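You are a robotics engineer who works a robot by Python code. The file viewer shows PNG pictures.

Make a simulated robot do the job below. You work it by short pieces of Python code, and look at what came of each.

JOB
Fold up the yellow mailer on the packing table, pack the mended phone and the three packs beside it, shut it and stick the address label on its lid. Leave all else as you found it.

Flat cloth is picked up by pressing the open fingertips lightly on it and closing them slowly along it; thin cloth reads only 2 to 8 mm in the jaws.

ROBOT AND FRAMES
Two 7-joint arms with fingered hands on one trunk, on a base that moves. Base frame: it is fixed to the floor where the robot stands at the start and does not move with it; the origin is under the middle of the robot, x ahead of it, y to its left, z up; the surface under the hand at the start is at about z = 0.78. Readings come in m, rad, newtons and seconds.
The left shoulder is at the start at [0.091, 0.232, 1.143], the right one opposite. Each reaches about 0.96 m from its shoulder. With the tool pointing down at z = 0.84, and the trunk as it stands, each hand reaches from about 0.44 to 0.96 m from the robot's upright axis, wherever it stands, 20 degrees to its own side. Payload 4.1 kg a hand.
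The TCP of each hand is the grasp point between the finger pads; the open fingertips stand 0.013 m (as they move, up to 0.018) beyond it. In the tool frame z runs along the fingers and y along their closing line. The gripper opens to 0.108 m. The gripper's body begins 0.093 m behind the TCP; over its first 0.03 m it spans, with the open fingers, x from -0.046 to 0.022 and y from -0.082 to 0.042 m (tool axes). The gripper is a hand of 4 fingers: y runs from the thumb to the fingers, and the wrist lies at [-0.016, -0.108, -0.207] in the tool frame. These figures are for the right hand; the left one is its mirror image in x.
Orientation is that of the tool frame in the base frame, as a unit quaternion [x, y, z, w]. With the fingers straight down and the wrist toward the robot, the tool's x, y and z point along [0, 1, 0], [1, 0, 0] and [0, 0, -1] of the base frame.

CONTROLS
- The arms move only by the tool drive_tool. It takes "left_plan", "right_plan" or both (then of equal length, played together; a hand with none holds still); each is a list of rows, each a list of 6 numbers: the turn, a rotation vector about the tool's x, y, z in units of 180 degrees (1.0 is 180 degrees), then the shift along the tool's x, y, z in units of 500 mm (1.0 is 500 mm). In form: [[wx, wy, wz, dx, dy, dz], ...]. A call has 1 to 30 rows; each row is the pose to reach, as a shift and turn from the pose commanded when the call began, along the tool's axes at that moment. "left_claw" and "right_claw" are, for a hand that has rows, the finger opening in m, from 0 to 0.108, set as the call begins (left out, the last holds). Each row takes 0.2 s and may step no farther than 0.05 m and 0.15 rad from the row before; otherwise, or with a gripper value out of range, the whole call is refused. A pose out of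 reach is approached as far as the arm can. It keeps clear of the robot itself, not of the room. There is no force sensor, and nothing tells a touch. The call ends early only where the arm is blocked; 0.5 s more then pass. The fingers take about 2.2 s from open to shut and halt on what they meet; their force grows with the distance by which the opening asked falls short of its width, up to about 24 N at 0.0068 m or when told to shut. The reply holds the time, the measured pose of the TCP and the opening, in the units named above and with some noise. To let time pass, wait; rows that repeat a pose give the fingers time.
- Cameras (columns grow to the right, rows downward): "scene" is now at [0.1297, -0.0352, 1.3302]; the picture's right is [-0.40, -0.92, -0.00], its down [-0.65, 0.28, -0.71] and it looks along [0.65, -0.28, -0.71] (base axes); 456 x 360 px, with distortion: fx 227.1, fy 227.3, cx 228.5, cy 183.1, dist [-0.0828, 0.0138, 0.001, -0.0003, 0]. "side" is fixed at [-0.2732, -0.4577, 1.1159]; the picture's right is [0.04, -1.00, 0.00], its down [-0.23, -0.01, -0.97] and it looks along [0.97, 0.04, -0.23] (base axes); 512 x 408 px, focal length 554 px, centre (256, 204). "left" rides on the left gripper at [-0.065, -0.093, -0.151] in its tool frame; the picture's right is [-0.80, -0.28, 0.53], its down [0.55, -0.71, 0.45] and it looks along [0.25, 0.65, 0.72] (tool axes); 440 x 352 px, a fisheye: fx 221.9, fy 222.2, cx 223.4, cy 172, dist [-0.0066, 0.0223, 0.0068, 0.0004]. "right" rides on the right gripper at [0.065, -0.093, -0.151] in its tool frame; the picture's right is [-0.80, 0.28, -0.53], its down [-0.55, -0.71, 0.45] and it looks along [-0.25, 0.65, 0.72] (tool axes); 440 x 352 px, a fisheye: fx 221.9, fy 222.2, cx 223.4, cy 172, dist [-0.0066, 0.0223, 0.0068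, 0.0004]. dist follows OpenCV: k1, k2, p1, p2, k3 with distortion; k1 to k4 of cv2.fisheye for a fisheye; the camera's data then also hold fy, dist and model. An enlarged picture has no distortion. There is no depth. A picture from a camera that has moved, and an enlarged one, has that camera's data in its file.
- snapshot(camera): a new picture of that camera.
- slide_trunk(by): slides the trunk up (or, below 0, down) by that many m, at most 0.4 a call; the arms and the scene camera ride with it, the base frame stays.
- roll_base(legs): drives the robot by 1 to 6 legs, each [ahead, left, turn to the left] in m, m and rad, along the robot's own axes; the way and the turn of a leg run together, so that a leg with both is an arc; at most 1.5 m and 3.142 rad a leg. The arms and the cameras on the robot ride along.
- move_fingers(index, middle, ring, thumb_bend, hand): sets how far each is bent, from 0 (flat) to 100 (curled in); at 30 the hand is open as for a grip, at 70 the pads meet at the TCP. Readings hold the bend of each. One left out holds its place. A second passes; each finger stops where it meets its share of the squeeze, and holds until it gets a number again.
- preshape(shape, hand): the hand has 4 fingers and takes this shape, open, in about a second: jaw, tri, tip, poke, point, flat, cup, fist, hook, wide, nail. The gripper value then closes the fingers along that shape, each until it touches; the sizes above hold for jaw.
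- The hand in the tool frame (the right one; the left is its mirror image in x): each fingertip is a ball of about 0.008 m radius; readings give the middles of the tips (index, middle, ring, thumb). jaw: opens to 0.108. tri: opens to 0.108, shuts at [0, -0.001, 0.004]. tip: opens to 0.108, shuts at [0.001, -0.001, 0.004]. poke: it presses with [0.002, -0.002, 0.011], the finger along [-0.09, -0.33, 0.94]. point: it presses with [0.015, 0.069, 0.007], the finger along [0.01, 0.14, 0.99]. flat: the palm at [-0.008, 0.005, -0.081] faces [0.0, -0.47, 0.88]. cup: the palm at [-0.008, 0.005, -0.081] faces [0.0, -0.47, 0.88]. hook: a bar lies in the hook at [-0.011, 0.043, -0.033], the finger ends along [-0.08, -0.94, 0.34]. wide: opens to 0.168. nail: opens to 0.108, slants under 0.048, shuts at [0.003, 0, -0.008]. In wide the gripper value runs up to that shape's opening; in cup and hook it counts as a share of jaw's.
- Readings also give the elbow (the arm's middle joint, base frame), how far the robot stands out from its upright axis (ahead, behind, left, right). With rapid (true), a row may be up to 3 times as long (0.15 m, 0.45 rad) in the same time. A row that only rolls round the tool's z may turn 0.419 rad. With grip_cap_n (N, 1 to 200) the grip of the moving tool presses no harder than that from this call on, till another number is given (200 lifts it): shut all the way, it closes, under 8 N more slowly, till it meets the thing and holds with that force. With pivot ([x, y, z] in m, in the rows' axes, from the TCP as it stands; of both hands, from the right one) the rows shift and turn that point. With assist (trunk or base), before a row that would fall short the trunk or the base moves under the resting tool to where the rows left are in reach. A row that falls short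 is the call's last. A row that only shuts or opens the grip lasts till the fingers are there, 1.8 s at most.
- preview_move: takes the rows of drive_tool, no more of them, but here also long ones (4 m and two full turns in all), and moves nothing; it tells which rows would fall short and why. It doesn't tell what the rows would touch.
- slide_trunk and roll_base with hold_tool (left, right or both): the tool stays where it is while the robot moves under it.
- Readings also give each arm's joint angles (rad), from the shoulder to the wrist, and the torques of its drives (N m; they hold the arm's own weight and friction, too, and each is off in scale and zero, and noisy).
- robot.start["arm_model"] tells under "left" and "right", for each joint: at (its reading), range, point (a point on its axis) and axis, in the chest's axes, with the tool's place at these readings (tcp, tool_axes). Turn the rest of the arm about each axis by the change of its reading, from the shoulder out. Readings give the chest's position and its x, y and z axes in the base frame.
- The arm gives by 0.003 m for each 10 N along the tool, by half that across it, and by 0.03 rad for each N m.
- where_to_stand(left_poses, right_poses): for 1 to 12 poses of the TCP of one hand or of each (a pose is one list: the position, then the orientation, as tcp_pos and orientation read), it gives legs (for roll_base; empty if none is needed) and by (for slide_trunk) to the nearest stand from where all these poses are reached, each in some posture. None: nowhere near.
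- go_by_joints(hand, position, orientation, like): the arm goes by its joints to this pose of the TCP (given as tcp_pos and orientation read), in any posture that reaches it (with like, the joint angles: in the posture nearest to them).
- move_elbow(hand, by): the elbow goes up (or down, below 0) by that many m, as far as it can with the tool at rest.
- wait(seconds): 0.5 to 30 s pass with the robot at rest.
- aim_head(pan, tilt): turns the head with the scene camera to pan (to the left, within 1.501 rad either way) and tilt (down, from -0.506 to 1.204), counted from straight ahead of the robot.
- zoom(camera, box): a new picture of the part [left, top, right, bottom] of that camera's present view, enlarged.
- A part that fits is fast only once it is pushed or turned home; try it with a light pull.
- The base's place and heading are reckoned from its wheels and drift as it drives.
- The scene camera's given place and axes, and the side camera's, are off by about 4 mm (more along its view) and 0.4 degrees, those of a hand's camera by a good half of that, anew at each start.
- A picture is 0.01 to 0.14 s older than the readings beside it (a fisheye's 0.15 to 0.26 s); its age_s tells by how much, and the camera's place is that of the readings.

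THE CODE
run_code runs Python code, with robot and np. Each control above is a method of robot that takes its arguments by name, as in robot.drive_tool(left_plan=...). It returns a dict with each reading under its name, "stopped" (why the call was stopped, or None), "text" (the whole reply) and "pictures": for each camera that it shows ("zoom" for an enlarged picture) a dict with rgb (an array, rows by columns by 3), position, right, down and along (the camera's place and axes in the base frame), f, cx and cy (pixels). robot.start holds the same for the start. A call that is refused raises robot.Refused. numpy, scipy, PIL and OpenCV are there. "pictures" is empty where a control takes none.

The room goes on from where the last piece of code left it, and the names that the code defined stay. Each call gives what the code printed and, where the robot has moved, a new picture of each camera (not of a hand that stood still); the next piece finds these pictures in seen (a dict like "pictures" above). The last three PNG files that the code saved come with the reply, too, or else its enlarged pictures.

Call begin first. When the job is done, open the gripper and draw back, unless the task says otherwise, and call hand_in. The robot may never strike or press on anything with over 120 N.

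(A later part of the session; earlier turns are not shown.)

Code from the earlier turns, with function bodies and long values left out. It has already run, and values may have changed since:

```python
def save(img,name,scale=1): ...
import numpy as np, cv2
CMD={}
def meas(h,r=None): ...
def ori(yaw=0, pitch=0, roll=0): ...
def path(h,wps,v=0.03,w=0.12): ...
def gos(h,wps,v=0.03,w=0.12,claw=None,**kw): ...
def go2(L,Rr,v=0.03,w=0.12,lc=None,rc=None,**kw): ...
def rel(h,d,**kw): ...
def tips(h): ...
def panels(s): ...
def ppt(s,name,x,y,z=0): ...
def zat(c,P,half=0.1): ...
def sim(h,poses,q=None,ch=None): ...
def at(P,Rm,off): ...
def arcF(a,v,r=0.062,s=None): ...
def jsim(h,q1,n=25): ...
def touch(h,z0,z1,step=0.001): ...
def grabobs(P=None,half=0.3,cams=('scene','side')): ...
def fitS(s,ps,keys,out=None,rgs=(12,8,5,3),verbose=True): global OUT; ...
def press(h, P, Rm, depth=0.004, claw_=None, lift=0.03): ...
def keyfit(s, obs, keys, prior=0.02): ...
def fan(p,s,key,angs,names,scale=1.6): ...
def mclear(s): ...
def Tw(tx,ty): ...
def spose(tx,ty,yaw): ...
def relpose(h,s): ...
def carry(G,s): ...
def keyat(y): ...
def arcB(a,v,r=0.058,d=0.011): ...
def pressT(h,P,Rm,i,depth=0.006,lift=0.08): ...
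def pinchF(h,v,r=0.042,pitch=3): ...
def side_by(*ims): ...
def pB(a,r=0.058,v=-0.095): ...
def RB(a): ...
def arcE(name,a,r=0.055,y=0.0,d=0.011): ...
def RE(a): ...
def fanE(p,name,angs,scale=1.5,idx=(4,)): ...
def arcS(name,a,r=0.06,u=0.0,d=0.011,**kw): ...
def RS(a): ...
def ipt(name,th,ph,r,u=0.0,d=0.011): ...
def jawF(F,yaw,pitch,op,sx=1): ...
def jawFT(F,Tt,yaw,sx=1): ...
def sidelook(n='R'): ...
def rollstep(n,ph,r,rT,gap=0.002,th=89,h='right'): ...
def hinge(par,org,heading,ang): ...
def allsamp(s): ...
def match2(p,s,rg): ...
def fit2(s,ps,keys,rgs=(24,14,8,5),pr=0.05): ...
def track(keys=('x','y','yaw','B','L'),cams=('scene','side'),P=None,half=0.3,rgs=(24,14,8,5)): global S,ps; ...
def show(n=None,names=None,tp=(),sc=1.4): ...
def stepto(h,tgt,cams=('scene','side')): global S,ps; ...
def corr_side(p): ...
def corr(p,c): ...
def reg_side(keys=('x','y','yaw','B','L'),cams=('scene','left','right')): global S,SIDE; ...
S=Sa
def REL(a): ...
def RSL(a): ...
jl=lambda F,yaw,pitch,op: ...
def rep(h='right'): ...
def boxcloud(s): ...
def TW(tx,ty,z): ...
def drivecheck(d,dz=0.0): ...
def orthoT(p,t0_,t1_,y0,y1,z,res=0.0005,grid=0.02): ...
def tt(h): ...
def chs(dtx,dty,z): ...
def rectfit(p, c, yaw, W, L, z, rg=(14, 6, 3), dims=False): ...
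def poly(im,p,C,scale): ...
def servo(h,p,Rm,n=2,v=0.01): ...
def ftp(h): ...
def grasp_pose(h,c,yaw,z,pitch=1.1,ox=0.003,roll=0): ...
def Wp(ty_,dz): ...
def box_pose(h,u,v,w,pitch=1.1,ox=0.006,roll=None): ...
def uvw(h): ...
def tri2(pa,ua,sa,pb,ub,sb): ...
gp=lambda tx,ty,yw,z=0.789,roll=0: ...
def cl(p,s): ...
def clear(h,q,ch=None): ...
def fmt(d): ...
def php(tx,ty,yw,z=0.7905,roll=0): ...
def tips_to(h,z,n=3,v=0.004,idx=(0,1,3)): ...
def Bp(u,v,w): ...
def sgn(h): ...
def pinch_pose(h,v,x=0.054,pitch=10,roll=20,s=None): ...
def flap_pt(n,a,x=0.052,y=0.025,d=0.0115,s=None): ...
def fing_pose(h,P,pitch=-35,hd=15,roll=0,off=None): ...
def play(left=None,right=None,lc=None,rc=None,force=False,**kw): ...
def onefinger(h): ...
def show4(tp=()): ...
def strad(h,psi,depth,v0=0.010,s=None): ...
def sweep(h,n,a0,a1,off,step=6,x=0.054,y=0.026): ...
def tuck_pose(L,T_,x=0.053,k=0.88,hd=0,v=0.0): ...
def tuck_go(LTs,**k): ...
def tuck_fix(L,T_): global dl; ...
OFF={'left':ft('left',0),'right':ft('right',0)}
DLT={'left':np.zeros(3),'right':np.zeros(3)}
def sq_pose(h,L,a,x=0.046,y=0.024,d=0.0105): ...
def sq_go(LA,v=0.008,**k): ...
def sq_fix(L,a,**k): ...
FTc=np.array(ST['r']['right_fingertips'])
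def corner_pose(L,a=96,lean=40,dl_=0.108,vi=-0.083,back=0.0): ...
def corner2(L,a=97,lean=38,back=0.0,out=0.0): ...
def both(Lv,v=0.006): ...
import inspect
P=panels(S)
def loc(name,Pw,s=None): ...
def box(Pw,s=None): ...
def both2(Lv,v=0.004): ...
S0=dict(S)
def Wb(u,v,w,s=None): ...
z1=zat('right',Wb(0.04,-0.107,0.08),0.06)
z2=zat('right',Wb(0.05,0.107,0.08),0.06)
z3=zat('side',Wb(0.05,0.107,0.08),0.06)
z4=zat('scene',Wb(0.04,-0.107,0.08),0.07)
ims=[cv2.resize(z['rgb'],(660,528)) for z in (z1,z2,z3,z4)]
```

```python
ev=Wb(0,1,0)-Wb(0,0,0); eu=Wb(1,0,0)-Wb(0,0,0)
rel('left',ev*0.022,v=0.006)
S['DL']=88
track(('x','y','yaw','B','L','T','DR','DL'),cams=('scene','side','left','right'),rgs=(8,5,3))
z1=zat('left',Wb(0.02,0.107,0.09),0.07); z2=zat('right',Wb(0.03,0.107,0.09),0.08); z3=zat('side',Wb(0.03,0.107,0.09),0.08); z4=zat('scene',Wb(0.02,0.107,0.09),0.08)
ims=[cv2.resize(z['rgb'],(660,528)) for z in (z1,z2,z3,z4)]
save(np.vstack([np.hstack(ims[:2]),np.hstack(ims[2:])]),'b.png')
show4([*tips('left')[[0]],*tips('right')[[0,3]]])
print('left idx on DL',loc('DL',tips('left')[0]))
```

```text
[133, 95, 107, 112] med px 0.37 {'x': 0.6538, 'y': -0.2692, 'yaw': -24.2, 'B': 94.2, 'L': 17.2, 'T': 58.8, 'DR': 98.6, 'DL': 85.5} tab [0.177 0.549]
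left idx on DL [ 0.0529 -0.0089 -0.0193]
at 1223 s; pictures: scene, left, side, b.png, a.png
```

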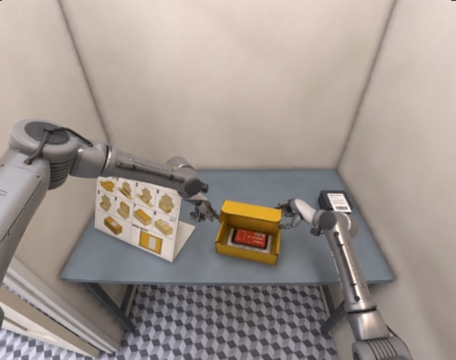

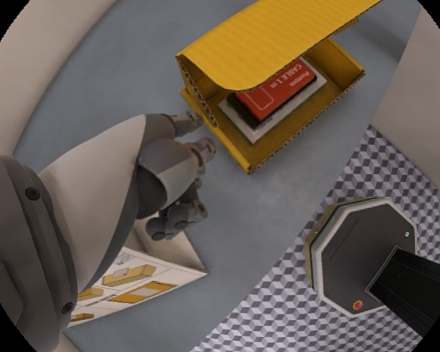

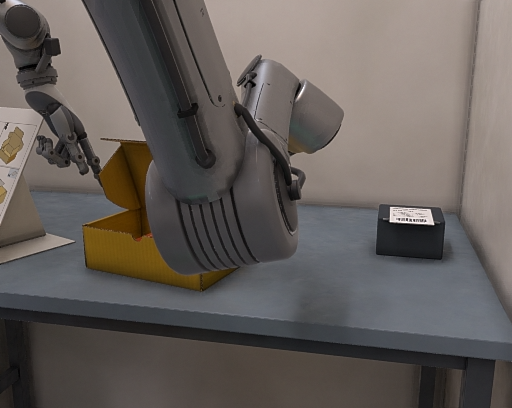

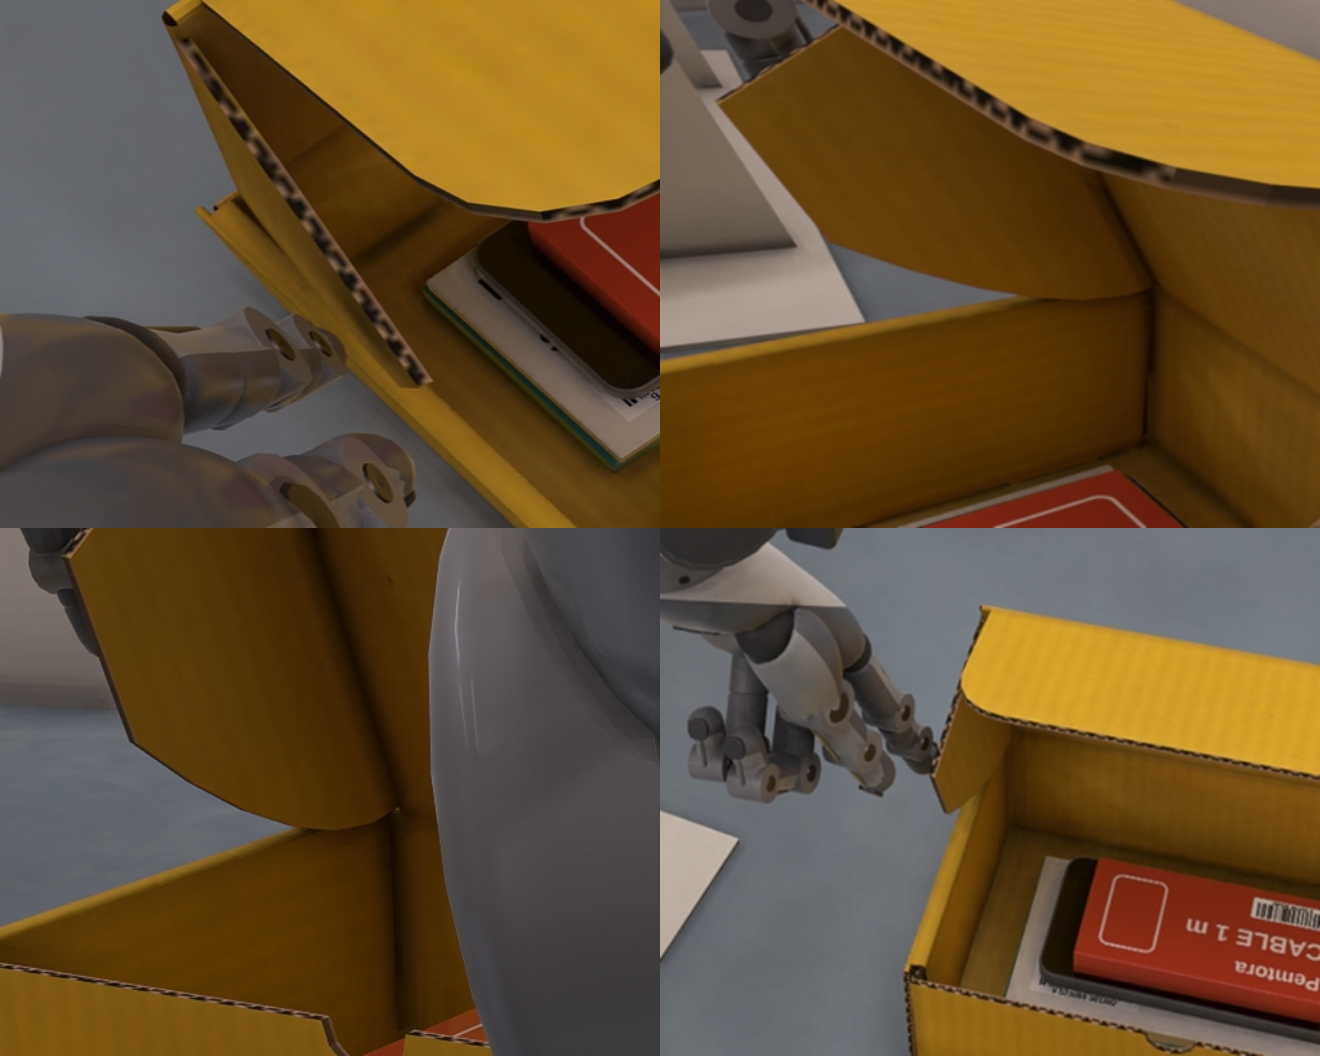

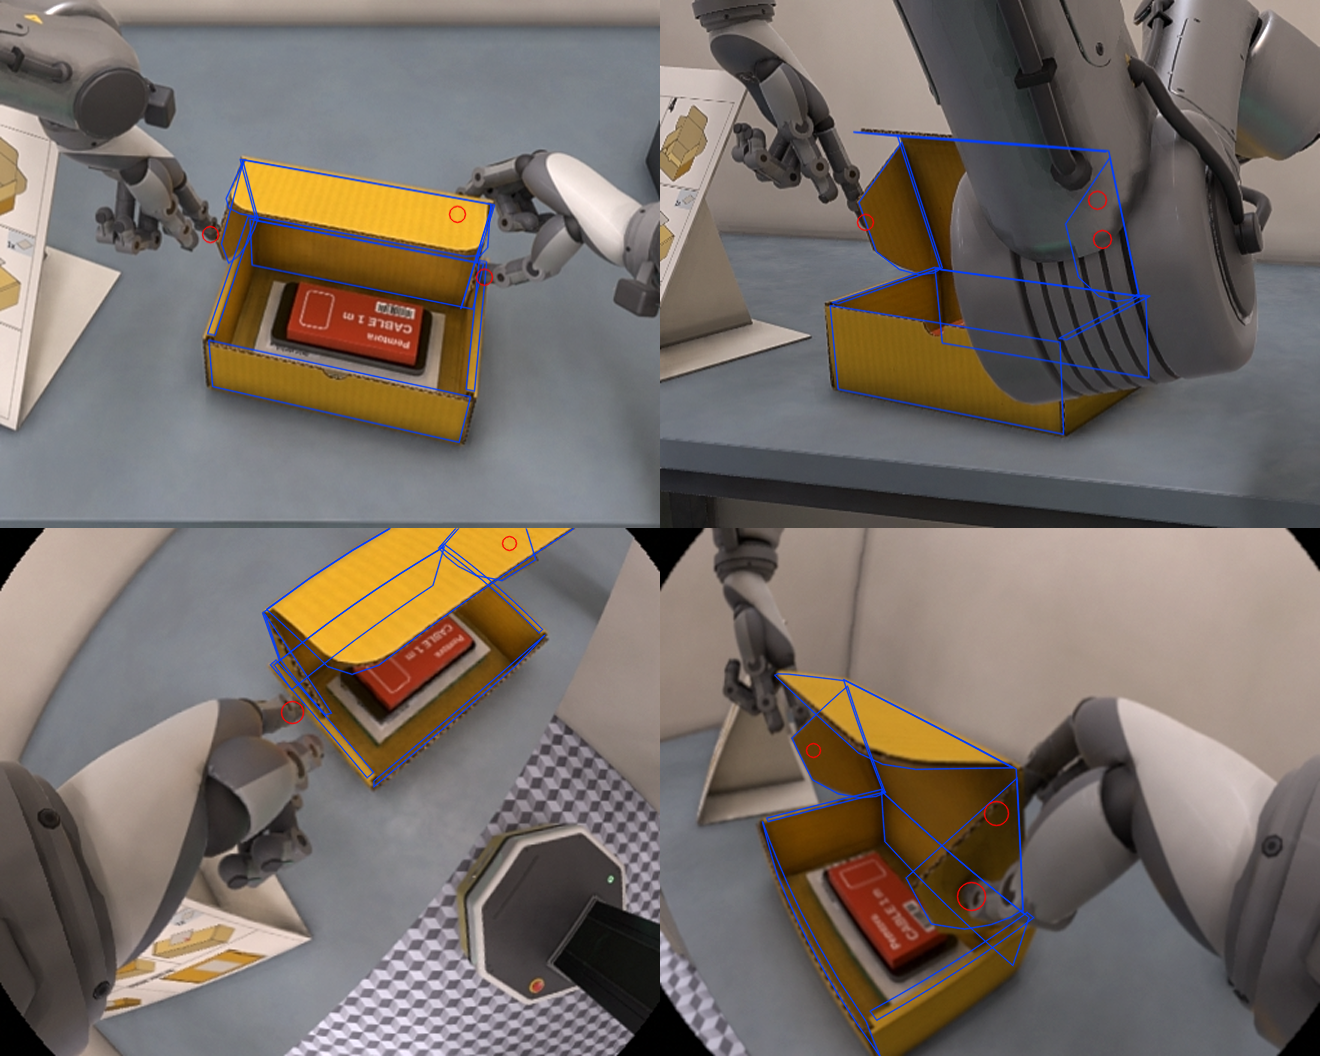

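```python
def top_pose(th,x=0.018,v=0.035,d=0.011,T=None,B=None,pitch=-35,hd=10,roll=5):
    s=dict(S); 
    if B is not None: s['B']=B
    s['L']=th+90-s['B']
    if T is not None: s['T']=T
    P_=ppt(s,'T',x,v,-d)
    return fing_pose('left',P_,pitch=pitch,hd=hd,roll=roll,off=OFF['left'])
th0=S['B']+S['L']-90; print(th0)
for th in (th0,35,45,55):
    P_,R_=top_pose(th); print(th,np.round(box(P_+R_@OFF['left']),4),np.round(box(P_+np.array([R_@f for f in (tips('left')-meas('left')[0])@meas('left')[1]])),3).tolist())
p0,R0=CMD['left']
P1,R1=top_pose(th0)
w=[(p0+ev*0.012,R0),(p0+ev*0.012+[0,0,0.115],R0),(P1+[0,0,0.03],R1),(P1+[0,0,0.005],R1)]
print(fmt(sim('left',path('left',w+[top_pose(35),top_pose(45),top_pose(55)]))))
print(np.round(box(np.array([a+b@OFF['left'] for a,b in w])),3))
```

```text
21.37906672900425
21.37906672900425 [0.0004 0.035  0.2227] [[0.001, 0.035, 0.222], [-0.072, 0.079, 0.309], [-0.068, 0.095, 0.314], [-0.037, 0.043, 0.255]]
35 [-0.0324  0.035   0.2024] [[-0.032, 0.035, 0.202], [-0.104, 0.079, 0.288], [-0.1, 0.095, 0.294], [-0.07, 0.043, 0.235]]
45 [-0.0529  0.035   0.1828] [[-0.053, 0.035, 0.182], [-0.125, 0.079, 0.269], [-0.121, 0.095, 0.274], [-0.091, 0.043, 0.215]]
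55 [-0.0697  0.035   0.1599] [[-0.07, 0.035, 0.16], [-0.142, 0.079, 0.246], [-0.138, 0.095, 0.251], [-0.108, 0.043, 0.192]]
err 0.083 lim 0.020 wall 0.205 board 0.035 table 0.198 q6min 0.78 q [ 1.37 -0.03 -1.08  0.21  1.56 -1.93 -0.42]
[[-0.007  0.139  0.133]
 [-0.007  0.139  0.248]
 [ 0.     0.035  0.253]
 [ 0.     0.035  0.228]]
at 1223 s; pictures: none, as the robot has not moved
```

```python
res=[]
TL=(tips('left')-meas('left')[0])@meas('left')[1]
for pitch in (-30,-20,-10,0):
  for hd in (10,30,50,70):
    for roll in (5,20,35):
      for v_ in (0.05,):
        kw=dict(pitch=pitch,hd=hd,roll=roll,v=v_)
        P1,R1=top_pose(th0,**kw)
        t1=P1+R1@OFF['left']
        w=[(p0+ev*0.012,R0),at(Wb(-0.007,0.139,0.245),R1,OFF['left']),(P1+[0,0,0.022],R1),(P1,R1)]
        d=sim('left',path('left',w+[top_pose(a,**kw) for a in (35,45,55)])[::4])
        th_=box(P1+R1@TL[3])-box(t1)
        if d['err']<0.002: print(pitch,hd,roll,fmt(d),np.round(th_,3))
```

```text
-10 10 5 err 0.000 lim 0.530 wall 0.227 board 0.036 table 0.198 q6min 0.78 q [ 1.5   0.41 -1.63  1.02  2.1  -1.33 -0.19] [-0.021  0.032  0.034]
0 10 5 err 0.000 lim 0.677 wall 0.223 board 0.035 table 0.198 q6min 0.78 q [ 1.51  0.56 -1.68  1.33  1.99 -1.05 -0.07] [-0.026  0.032  0.029]
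0 10 20 err 0.000 lim 0.674 wall 0.211 board 0.017 table 0.198 q6min 0.78 q [ 1.36  0.56 -1.51  1.15  2.16 -1.12 -0.34] [-0.025  0.039  0.021]
0 30 5 err 0.000 lim 0.564 wall 0.227 board 0.036 table 0.198 q6min 0.78 q [ 1.43  0.48 -1.67  1.21  1.97 -1.15 -0.45] [-0.014  0.039  0.029]
at 1223 s; pictures: none, as the robot has not moved
```

```python
import types
used={}
def names(co):
    s=set(co.co_names)
    for c in co.co_consts:
        if isinstance(c,types.CodeType): s|=names(c)
    return s
for k,f in list(globals().items()):
    if isinstance(f,types.FunctionType) and f.__globals__ is globals():
        for n in names(f.__code__): used.setdefault(n,[]).append(k)
for n in ['R0','p0','R1','P1','TL','P','box','loc','Wb','w','d','res','ev','eu','S0','th0','poly_','M','W','s','z1','kw','t1','th','hd','roll','pitch']:
    print(n,used.get(n))
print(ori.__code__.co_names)
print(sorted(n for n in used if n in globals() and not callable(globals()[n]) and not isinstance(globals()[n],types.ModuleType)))
```

```text
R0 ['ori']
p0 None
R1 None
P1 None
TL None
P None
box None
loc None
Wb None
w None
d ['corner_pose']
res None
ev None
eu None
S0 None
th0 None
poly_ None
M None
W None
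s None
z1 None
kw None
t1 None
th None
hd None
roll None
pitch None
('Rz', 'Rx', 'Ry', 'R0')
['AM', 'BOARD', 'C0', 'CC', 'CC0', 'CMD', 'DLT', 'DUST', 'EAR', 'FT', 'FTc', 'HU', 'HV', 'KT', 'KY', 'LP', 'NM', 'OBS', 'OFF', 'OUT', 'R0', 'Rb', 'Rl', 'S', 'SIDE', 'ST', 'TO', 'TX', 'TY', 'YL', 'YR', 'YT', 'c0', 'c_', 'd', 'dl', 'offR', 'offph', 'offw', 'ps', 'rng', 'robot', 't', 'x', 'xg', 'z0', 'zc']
at 1223 s; pictures: none, as the robot has not moved
```

```python
R0=np.array([[0,1,0],[1,0,0],[0,0,-1.]])
Rchk=ori(S0['yaw']-sgn('left')*10,-33,-sgn('left')*11)
print(np.abs(Rchk-CMD['left'][1]).max())
pc_,Rc_=CMD['left']
for pitch in (-35,-25,-15):
  for hd in (10,30):
    for roll in (5,15):
        kw=dict(pitch=pitch,hd=hd,roll=roll,v=0.04)
        P1,R1=top_pose(th0,**kw)
        t1=P1+R1@OFF['left']
        w=[(pc_+ev*0.012,Rc_),at(Wb(-0.007,0.139,0.245),R1,OFF['left']),(P1+[0,0,0.022],R1),(P1,R1)]
        d_=sim('left',path('left',w+[top_pose(a,**kw) for a in (35,45,55)])[::4])
        print(pitch,hd,roll,fmt(d_),np.round(box(P1+R1@TL[3])-box(t1),3))
```

```text
0.0
-35 10 5 err 0.000 lim 0.598 wall 0.227 board 0.036 table 0.198 q6min 0.78 q [ 1.69  0.53 -1.97  1.7   1.73 -0.8   0.96] [-0.038  0.008  0.033]
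-35 10 15 err 0.000 lim 0.677 wall 0.204 board 0.036 table 0.198 q6min 0.76 q [ 1.61  0.61 -1.89  1.66  1.86 -0.76  0.76] [-0.037  0.014  0.032]
-35 30 5 err 0.000 lim 0.677 wall 0.227 board 0.036 table 0.198 q6min 0.78 q [ 1.64  0.53 -1.85  1.52  1.84 -0.96  0.42] [-0.033  0.02   0.033]
-35 30 15 err 0.000 lim 0.677 wall 0.226 board 0.036 table 0.198 q6min 0.78 q [ 1.55  0.54 -1.73  1.38  2.   -1.03  0.2 ] [-0.03   0.025  0.032]
-25 10 5 err 0.000 lim 0.480 wall 0.205 board 0.036 table 0.198 q6min 0.63 q [ 1.7   0.58 -2.09  1.86  1.3  -0.63  1.34] [-0.043  0.008  0.025]
-25 10 15 err 0.000 lim 0.538 wall 0.174 board 0.036 table 0.198 q6min 0.51 q [ 1.62  0.66 -2.03  1.83  1.43 -0.51  1.15] [-0.042  0.013  0.025]
-25 30 5 err 0.000 lim 0.591 wall 0.192 board 0.036 table 0.198 q6min 0.67 q [ 1.62  0.62 -1.97  1.76  1.52 -0.67  0.7 ] [-0.037  0.022  0.025]
-25 30 15 err 0.000 lim 0.677 wall 0.183 board 0.036 table 0.198 q6min 0.70 q [ 1.53  0.66 -1.84  1.65  1.79 -0.7   0.39] [-0.035  0.026  0.025]
-15 10 5 err 0.000 lim 0.459 wall 0.200 board 0.036 table 0.198 q6min 0.54 q [ 1.51  0.65 -2.07  1.95  0.71 -0.7   1.7 ] [-0.047  0.008  0.017]
-15 10 15 err 0.000 lim 0.550 wall 0.171 board 0.036 table 0.198 q6min 0.44 q [ 1.39  0.73 -1.95  1.92  0.75 -0.57  1.57] [-0.046  0.011  0.017]
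-15 30 5 err 0.000 lim 0.581 wall 0.176 board 0.036 table 0.198 q6min 0.54 q [ 1.58  0.69 -1.98  1.81  1.21 -0.54  0.9 ] [-0.041  0.024  0.017]
-15 30 15 err 0.000 lim 0.595 wall 0.149 board 0.036 table 0.198 q6min 0.42 q [ 1.52  0.72 -1.97  1.78  1.47 -0.42  0.67] [-0.04   0.026  0.017]
at 1223 s; pictures: none, as the robot has not moved
```

```python
KWT=dict(pitch=-33,hd=15,roll=8,v=0.04)
P1,R1=top_pose(th0,**KWT)
gos('left',[(pc_+ev*0.010,Rc_),at(Wb(-0.007,0.139,0.245),R1,OFF['left']),(P1+[0,0,0.022],R1)],v=0.02)
dL=servo('left',P1+[0,0,0.008],R1)
print(dL)
track(('x','y','yaw','B','L','T','DR','DL'),cams=('scene','side','left','right'),rgs=(8,5,3))
show4([*tips('left')[[0]],*tips('right')[[0,3]]])
print('left idx on T',loc('T',tips('left')[0]))
```

```text
[ 0.0013 -0.0012 -0.0004]
[135, 115, 136, 135] med px 0.58 {'x': 0.6513, 'y': -0.2663, 'yaw': -24.9, 'B': 92.4, 'L': 16.8, 'T': 57.6, 'DR': 114.4, 'DL': 83.8} tab [0.174 0.552]
left idx on T [ 0.0246  0.0402 -0.0143]
at 1228 s; pictures: scene, left, side, a.png
```

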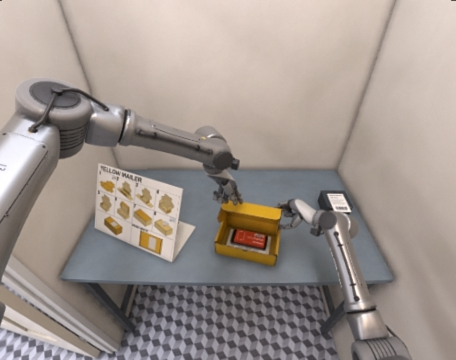

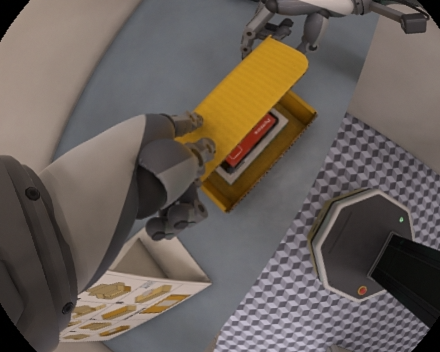

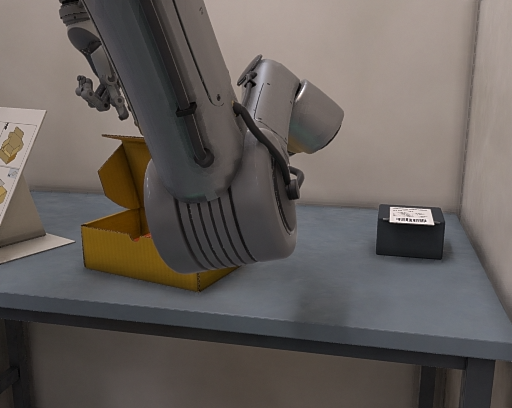

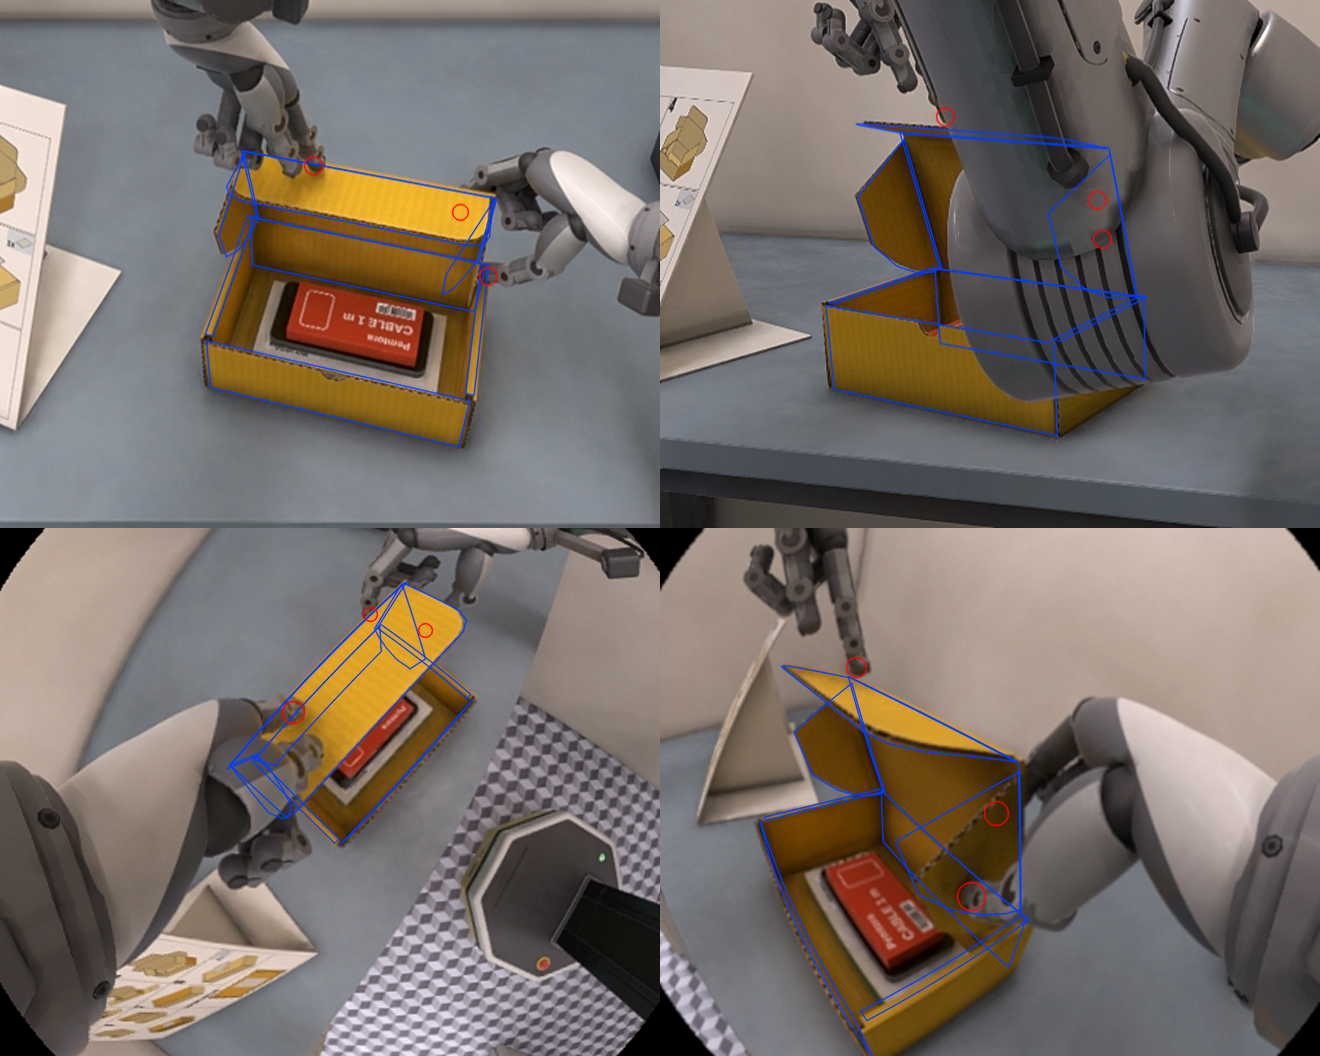

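```python
S['DR']=98
def quad(zs,name='b.png'):
    ims=[cv2.resize(z['rgb'],(660,528)) for z in zs]
    save(np.vstack([np.hstack(ims[:2]),np.hstack(ims[2:])]) if len(ims)==4 else np.hstack(ims),name)
quad([zat('right',Wb(0.05,0.107,0.085),0.045),zat('side',Wb(0.05,0.107,0.085),0.045),zat('scene',Wb(0.04,0.107,0.09),0.06),zat('right',Wb(0.05,-0.107,0.08),0.045)])
```

```text
at 1228 s; pictures: b.png
```

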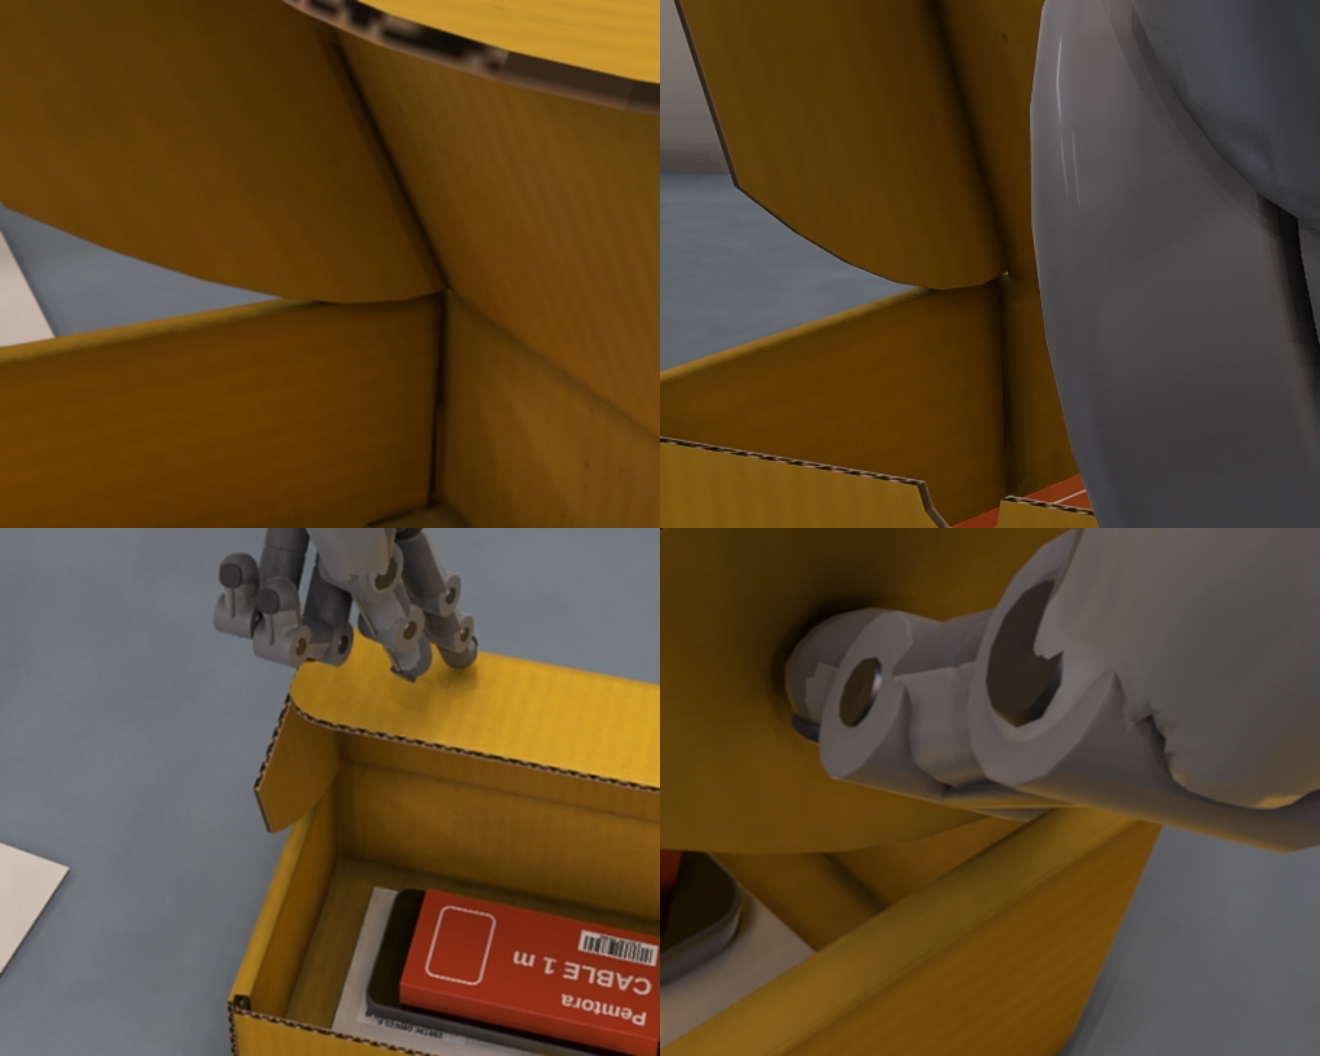

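```python
th0=S['B']+S['L']-90
def rpose(th,back=0.0,out=0.0,B=None):
    s0=dict(S); 
    Rm=corner_pose(4+0.5*(th+4+5),a=97,lean=38)[1]; s=dict(S); s['L']=th+90-s['B']; d_=np.interp(th,[20,56],[0.097,0.094])
    Pi=ppt(s,'L',d_,-0.085-out,-0.004-back)
    return Pi-Rm@FTc[0],Rm
Pr,Rr=rpose(th0); print('right now vs model',np.round(Pr-CMD['right'][0],4),np.degrees(np.arccos((np.trace(Rr.T@CMD['right'][1])-1)/2)))
dR=CMD['right'][0]-Pr
Ls=[];Rs=[]
for th in (th0,th0+4,th0+8,th0+11):
    P_,R_=top_pose(th,x=0.022,T=S['T']+min(1,(th-th0)/4)*5,**KWT); Ls.append((P_+dL,R_))
    P_,R_=rpose(th-min(2,th-th0)); Rs.append((P_+dR,R_))
go2(Ls,Rs,v=0.005,w=0.06)
S['L']+=10; S['DL']=86
track(('x','y','yaw','B','L','T','DL'),cams=('scene','side','left','right'),rgs=(10,6,4,3))
quad([zat('right',Wb(0.03,0.107,0.09),0.06),zat('side',Wb(0.03,0.107,0.09),0.06),zat('scene',Wb(0.02,0.107,0.09),0.06),zat('right',Wb(0.03,-0.107,0.08),0.06)])
show4([*tips('left')[[0]],*tips('right')[[0,3]]])
print('left idx on T',loc('T',tips('left')[0]),'right thumb on DR',loc('DR',tips('right')[3]),'right idx on L',loc('L',tips('right')[0]))
```

```text
right now vs model [-0.0046  0.0021  0.0063] 3.782560264019443
[124, 53, 100, 145] med px 0.64 {'x': 0.6464, 'y': -0.2634, 'yaw': -25.6, 'B': 93.2, 'L': 20.7, 'T': 68.8, 'DL': 86.5} tab [0.169 0.554]
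left idx on T [ 0.0267  0.0404 -0.0062] right thumb on DR [ 0.0448  0.0082 -0.0124] right idx on L [ 0.0871 -0.084  -0.0068]
at 1230 s; pictures: scene, right, left, side, b.png, a.png
```

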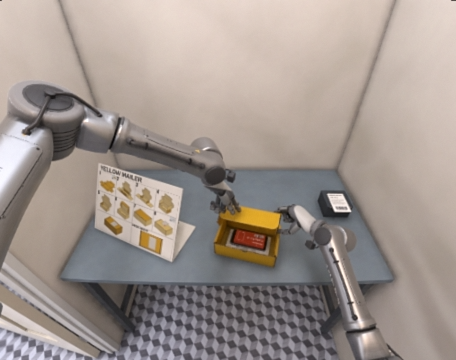

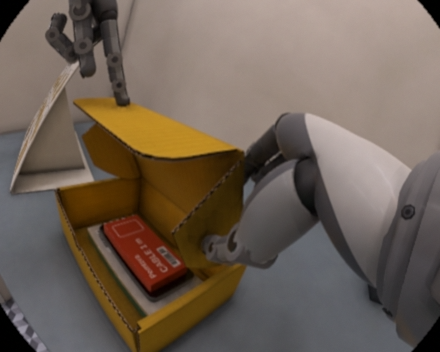

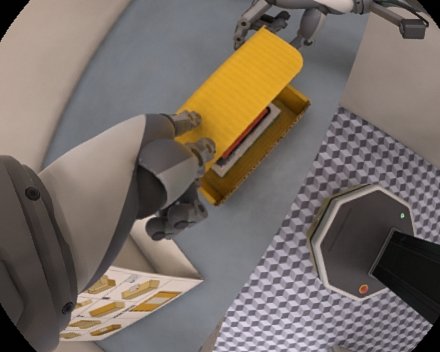

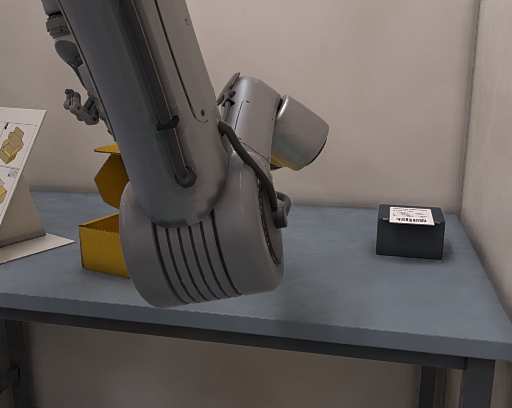

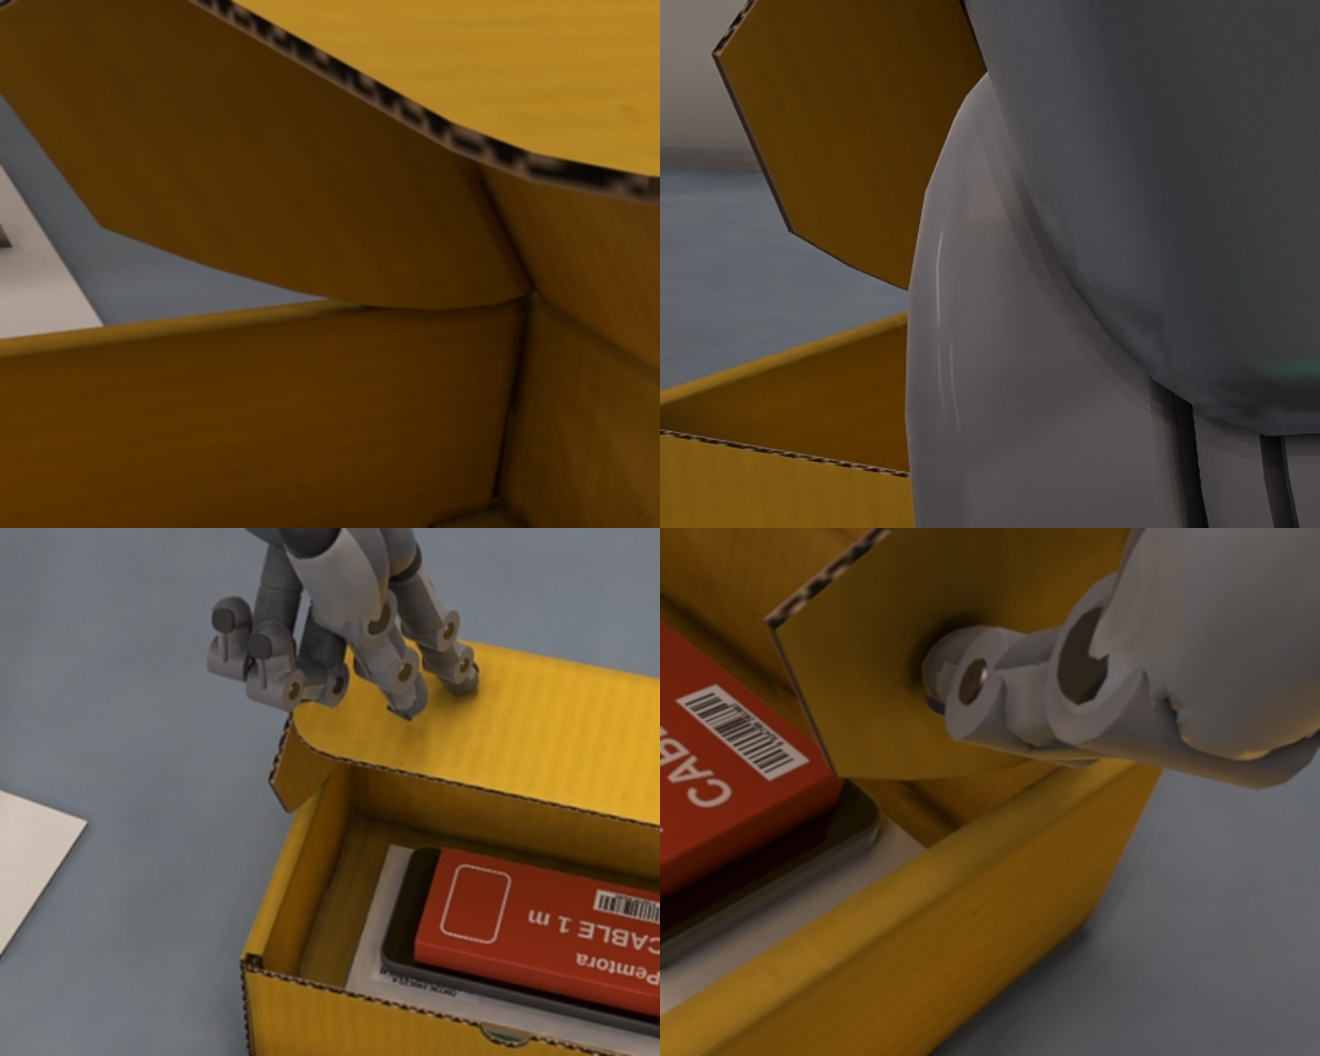

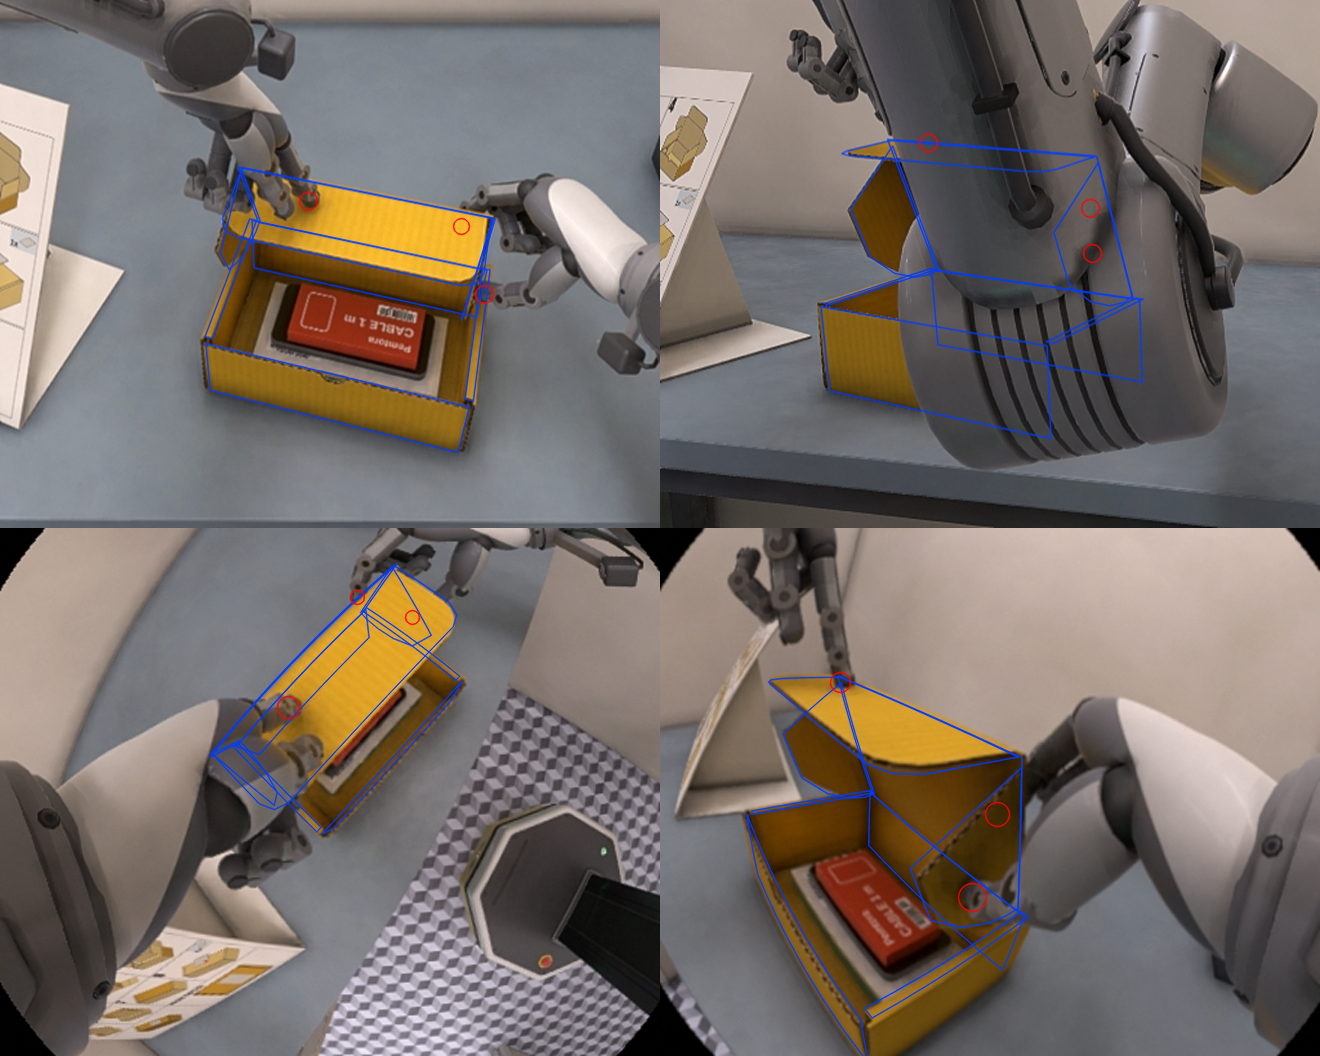

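```python
def step_close(dth,dT=2,right=True,x=None,v=0.006):
    th0=S['B']+S['L']-90
    l=loc('T',tips('left')[0]); x0=l[0]; x=x0 if x is None else x
    kw=dict(KWT); kw['v']=l[1]
    dl_=CMD['left'][0]-top_pose(th0,x=x0,d=-l[2],**kw)[0]
    Ls=[];Rs=[]
    Pr,Rr=rpose(th0); dR_=CMD['right'][0]-Pr
    for f in np.linspace(0,1,5)[1:]:
        P_,R_=top_pose(th0+f*dth,x=x0+f*(x-x0),d=-l[2],T=S['T']+min(1,2*f)*dT,**kw); Ls.append((P_+dl_,CMD['left'][1]))
        P_,R_=rpose(th0+f*dth*0.8); Rs.append((P_+dR_,R_))
    if right: go2(Ls,Rs,v=v,w=0.06)
    else: gos('left',Ls,v=v)
    S['L']+=dth*0.9; S['T']+=dT
step_close(10,dT=3)
track(('x','y','yaw','B','L','T','DL'),cams=('scene','side','left','right'),rgs=(10,6,4,3))
quad([zat('right',Wb(0.02,0.107,0.09),0.07),zat('left',Wb(0.0,0.107,0.09),0.07),zat('scene',Wb(0.02,0.107,0.09),0.06),zat('right',Wb(0.02,-0.107,0.08),0.06)])
show4([*tips('left')[[0]],*tips('right')[[0,3]]])
print('left idx on T',loc('T',tips('left')[0]),'right thumb on DR',loc('DR',tips('right')[3]),'right idx on L',loc('L',tips('right')[0]))
```

```text
[90, 37, 120, 125] med px 0.41 {'x': 0.6457, 'y': -0.2627, 'yaw': -25.8, 'B': 93.9, 'L': 30.5, 'T': 76.9, 'DL': 92.1} tab [0.168 0.554]
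left idx on T [ 0.0264  0.0381 -0.0096] right thumb on DR [ 0.0427  0.0128 -0.012 ] right idx on L [ 0.0846 -0.0856 -0.0084]
at 1233 s; pictures: scene, right, left, side, b.png, a.png
```

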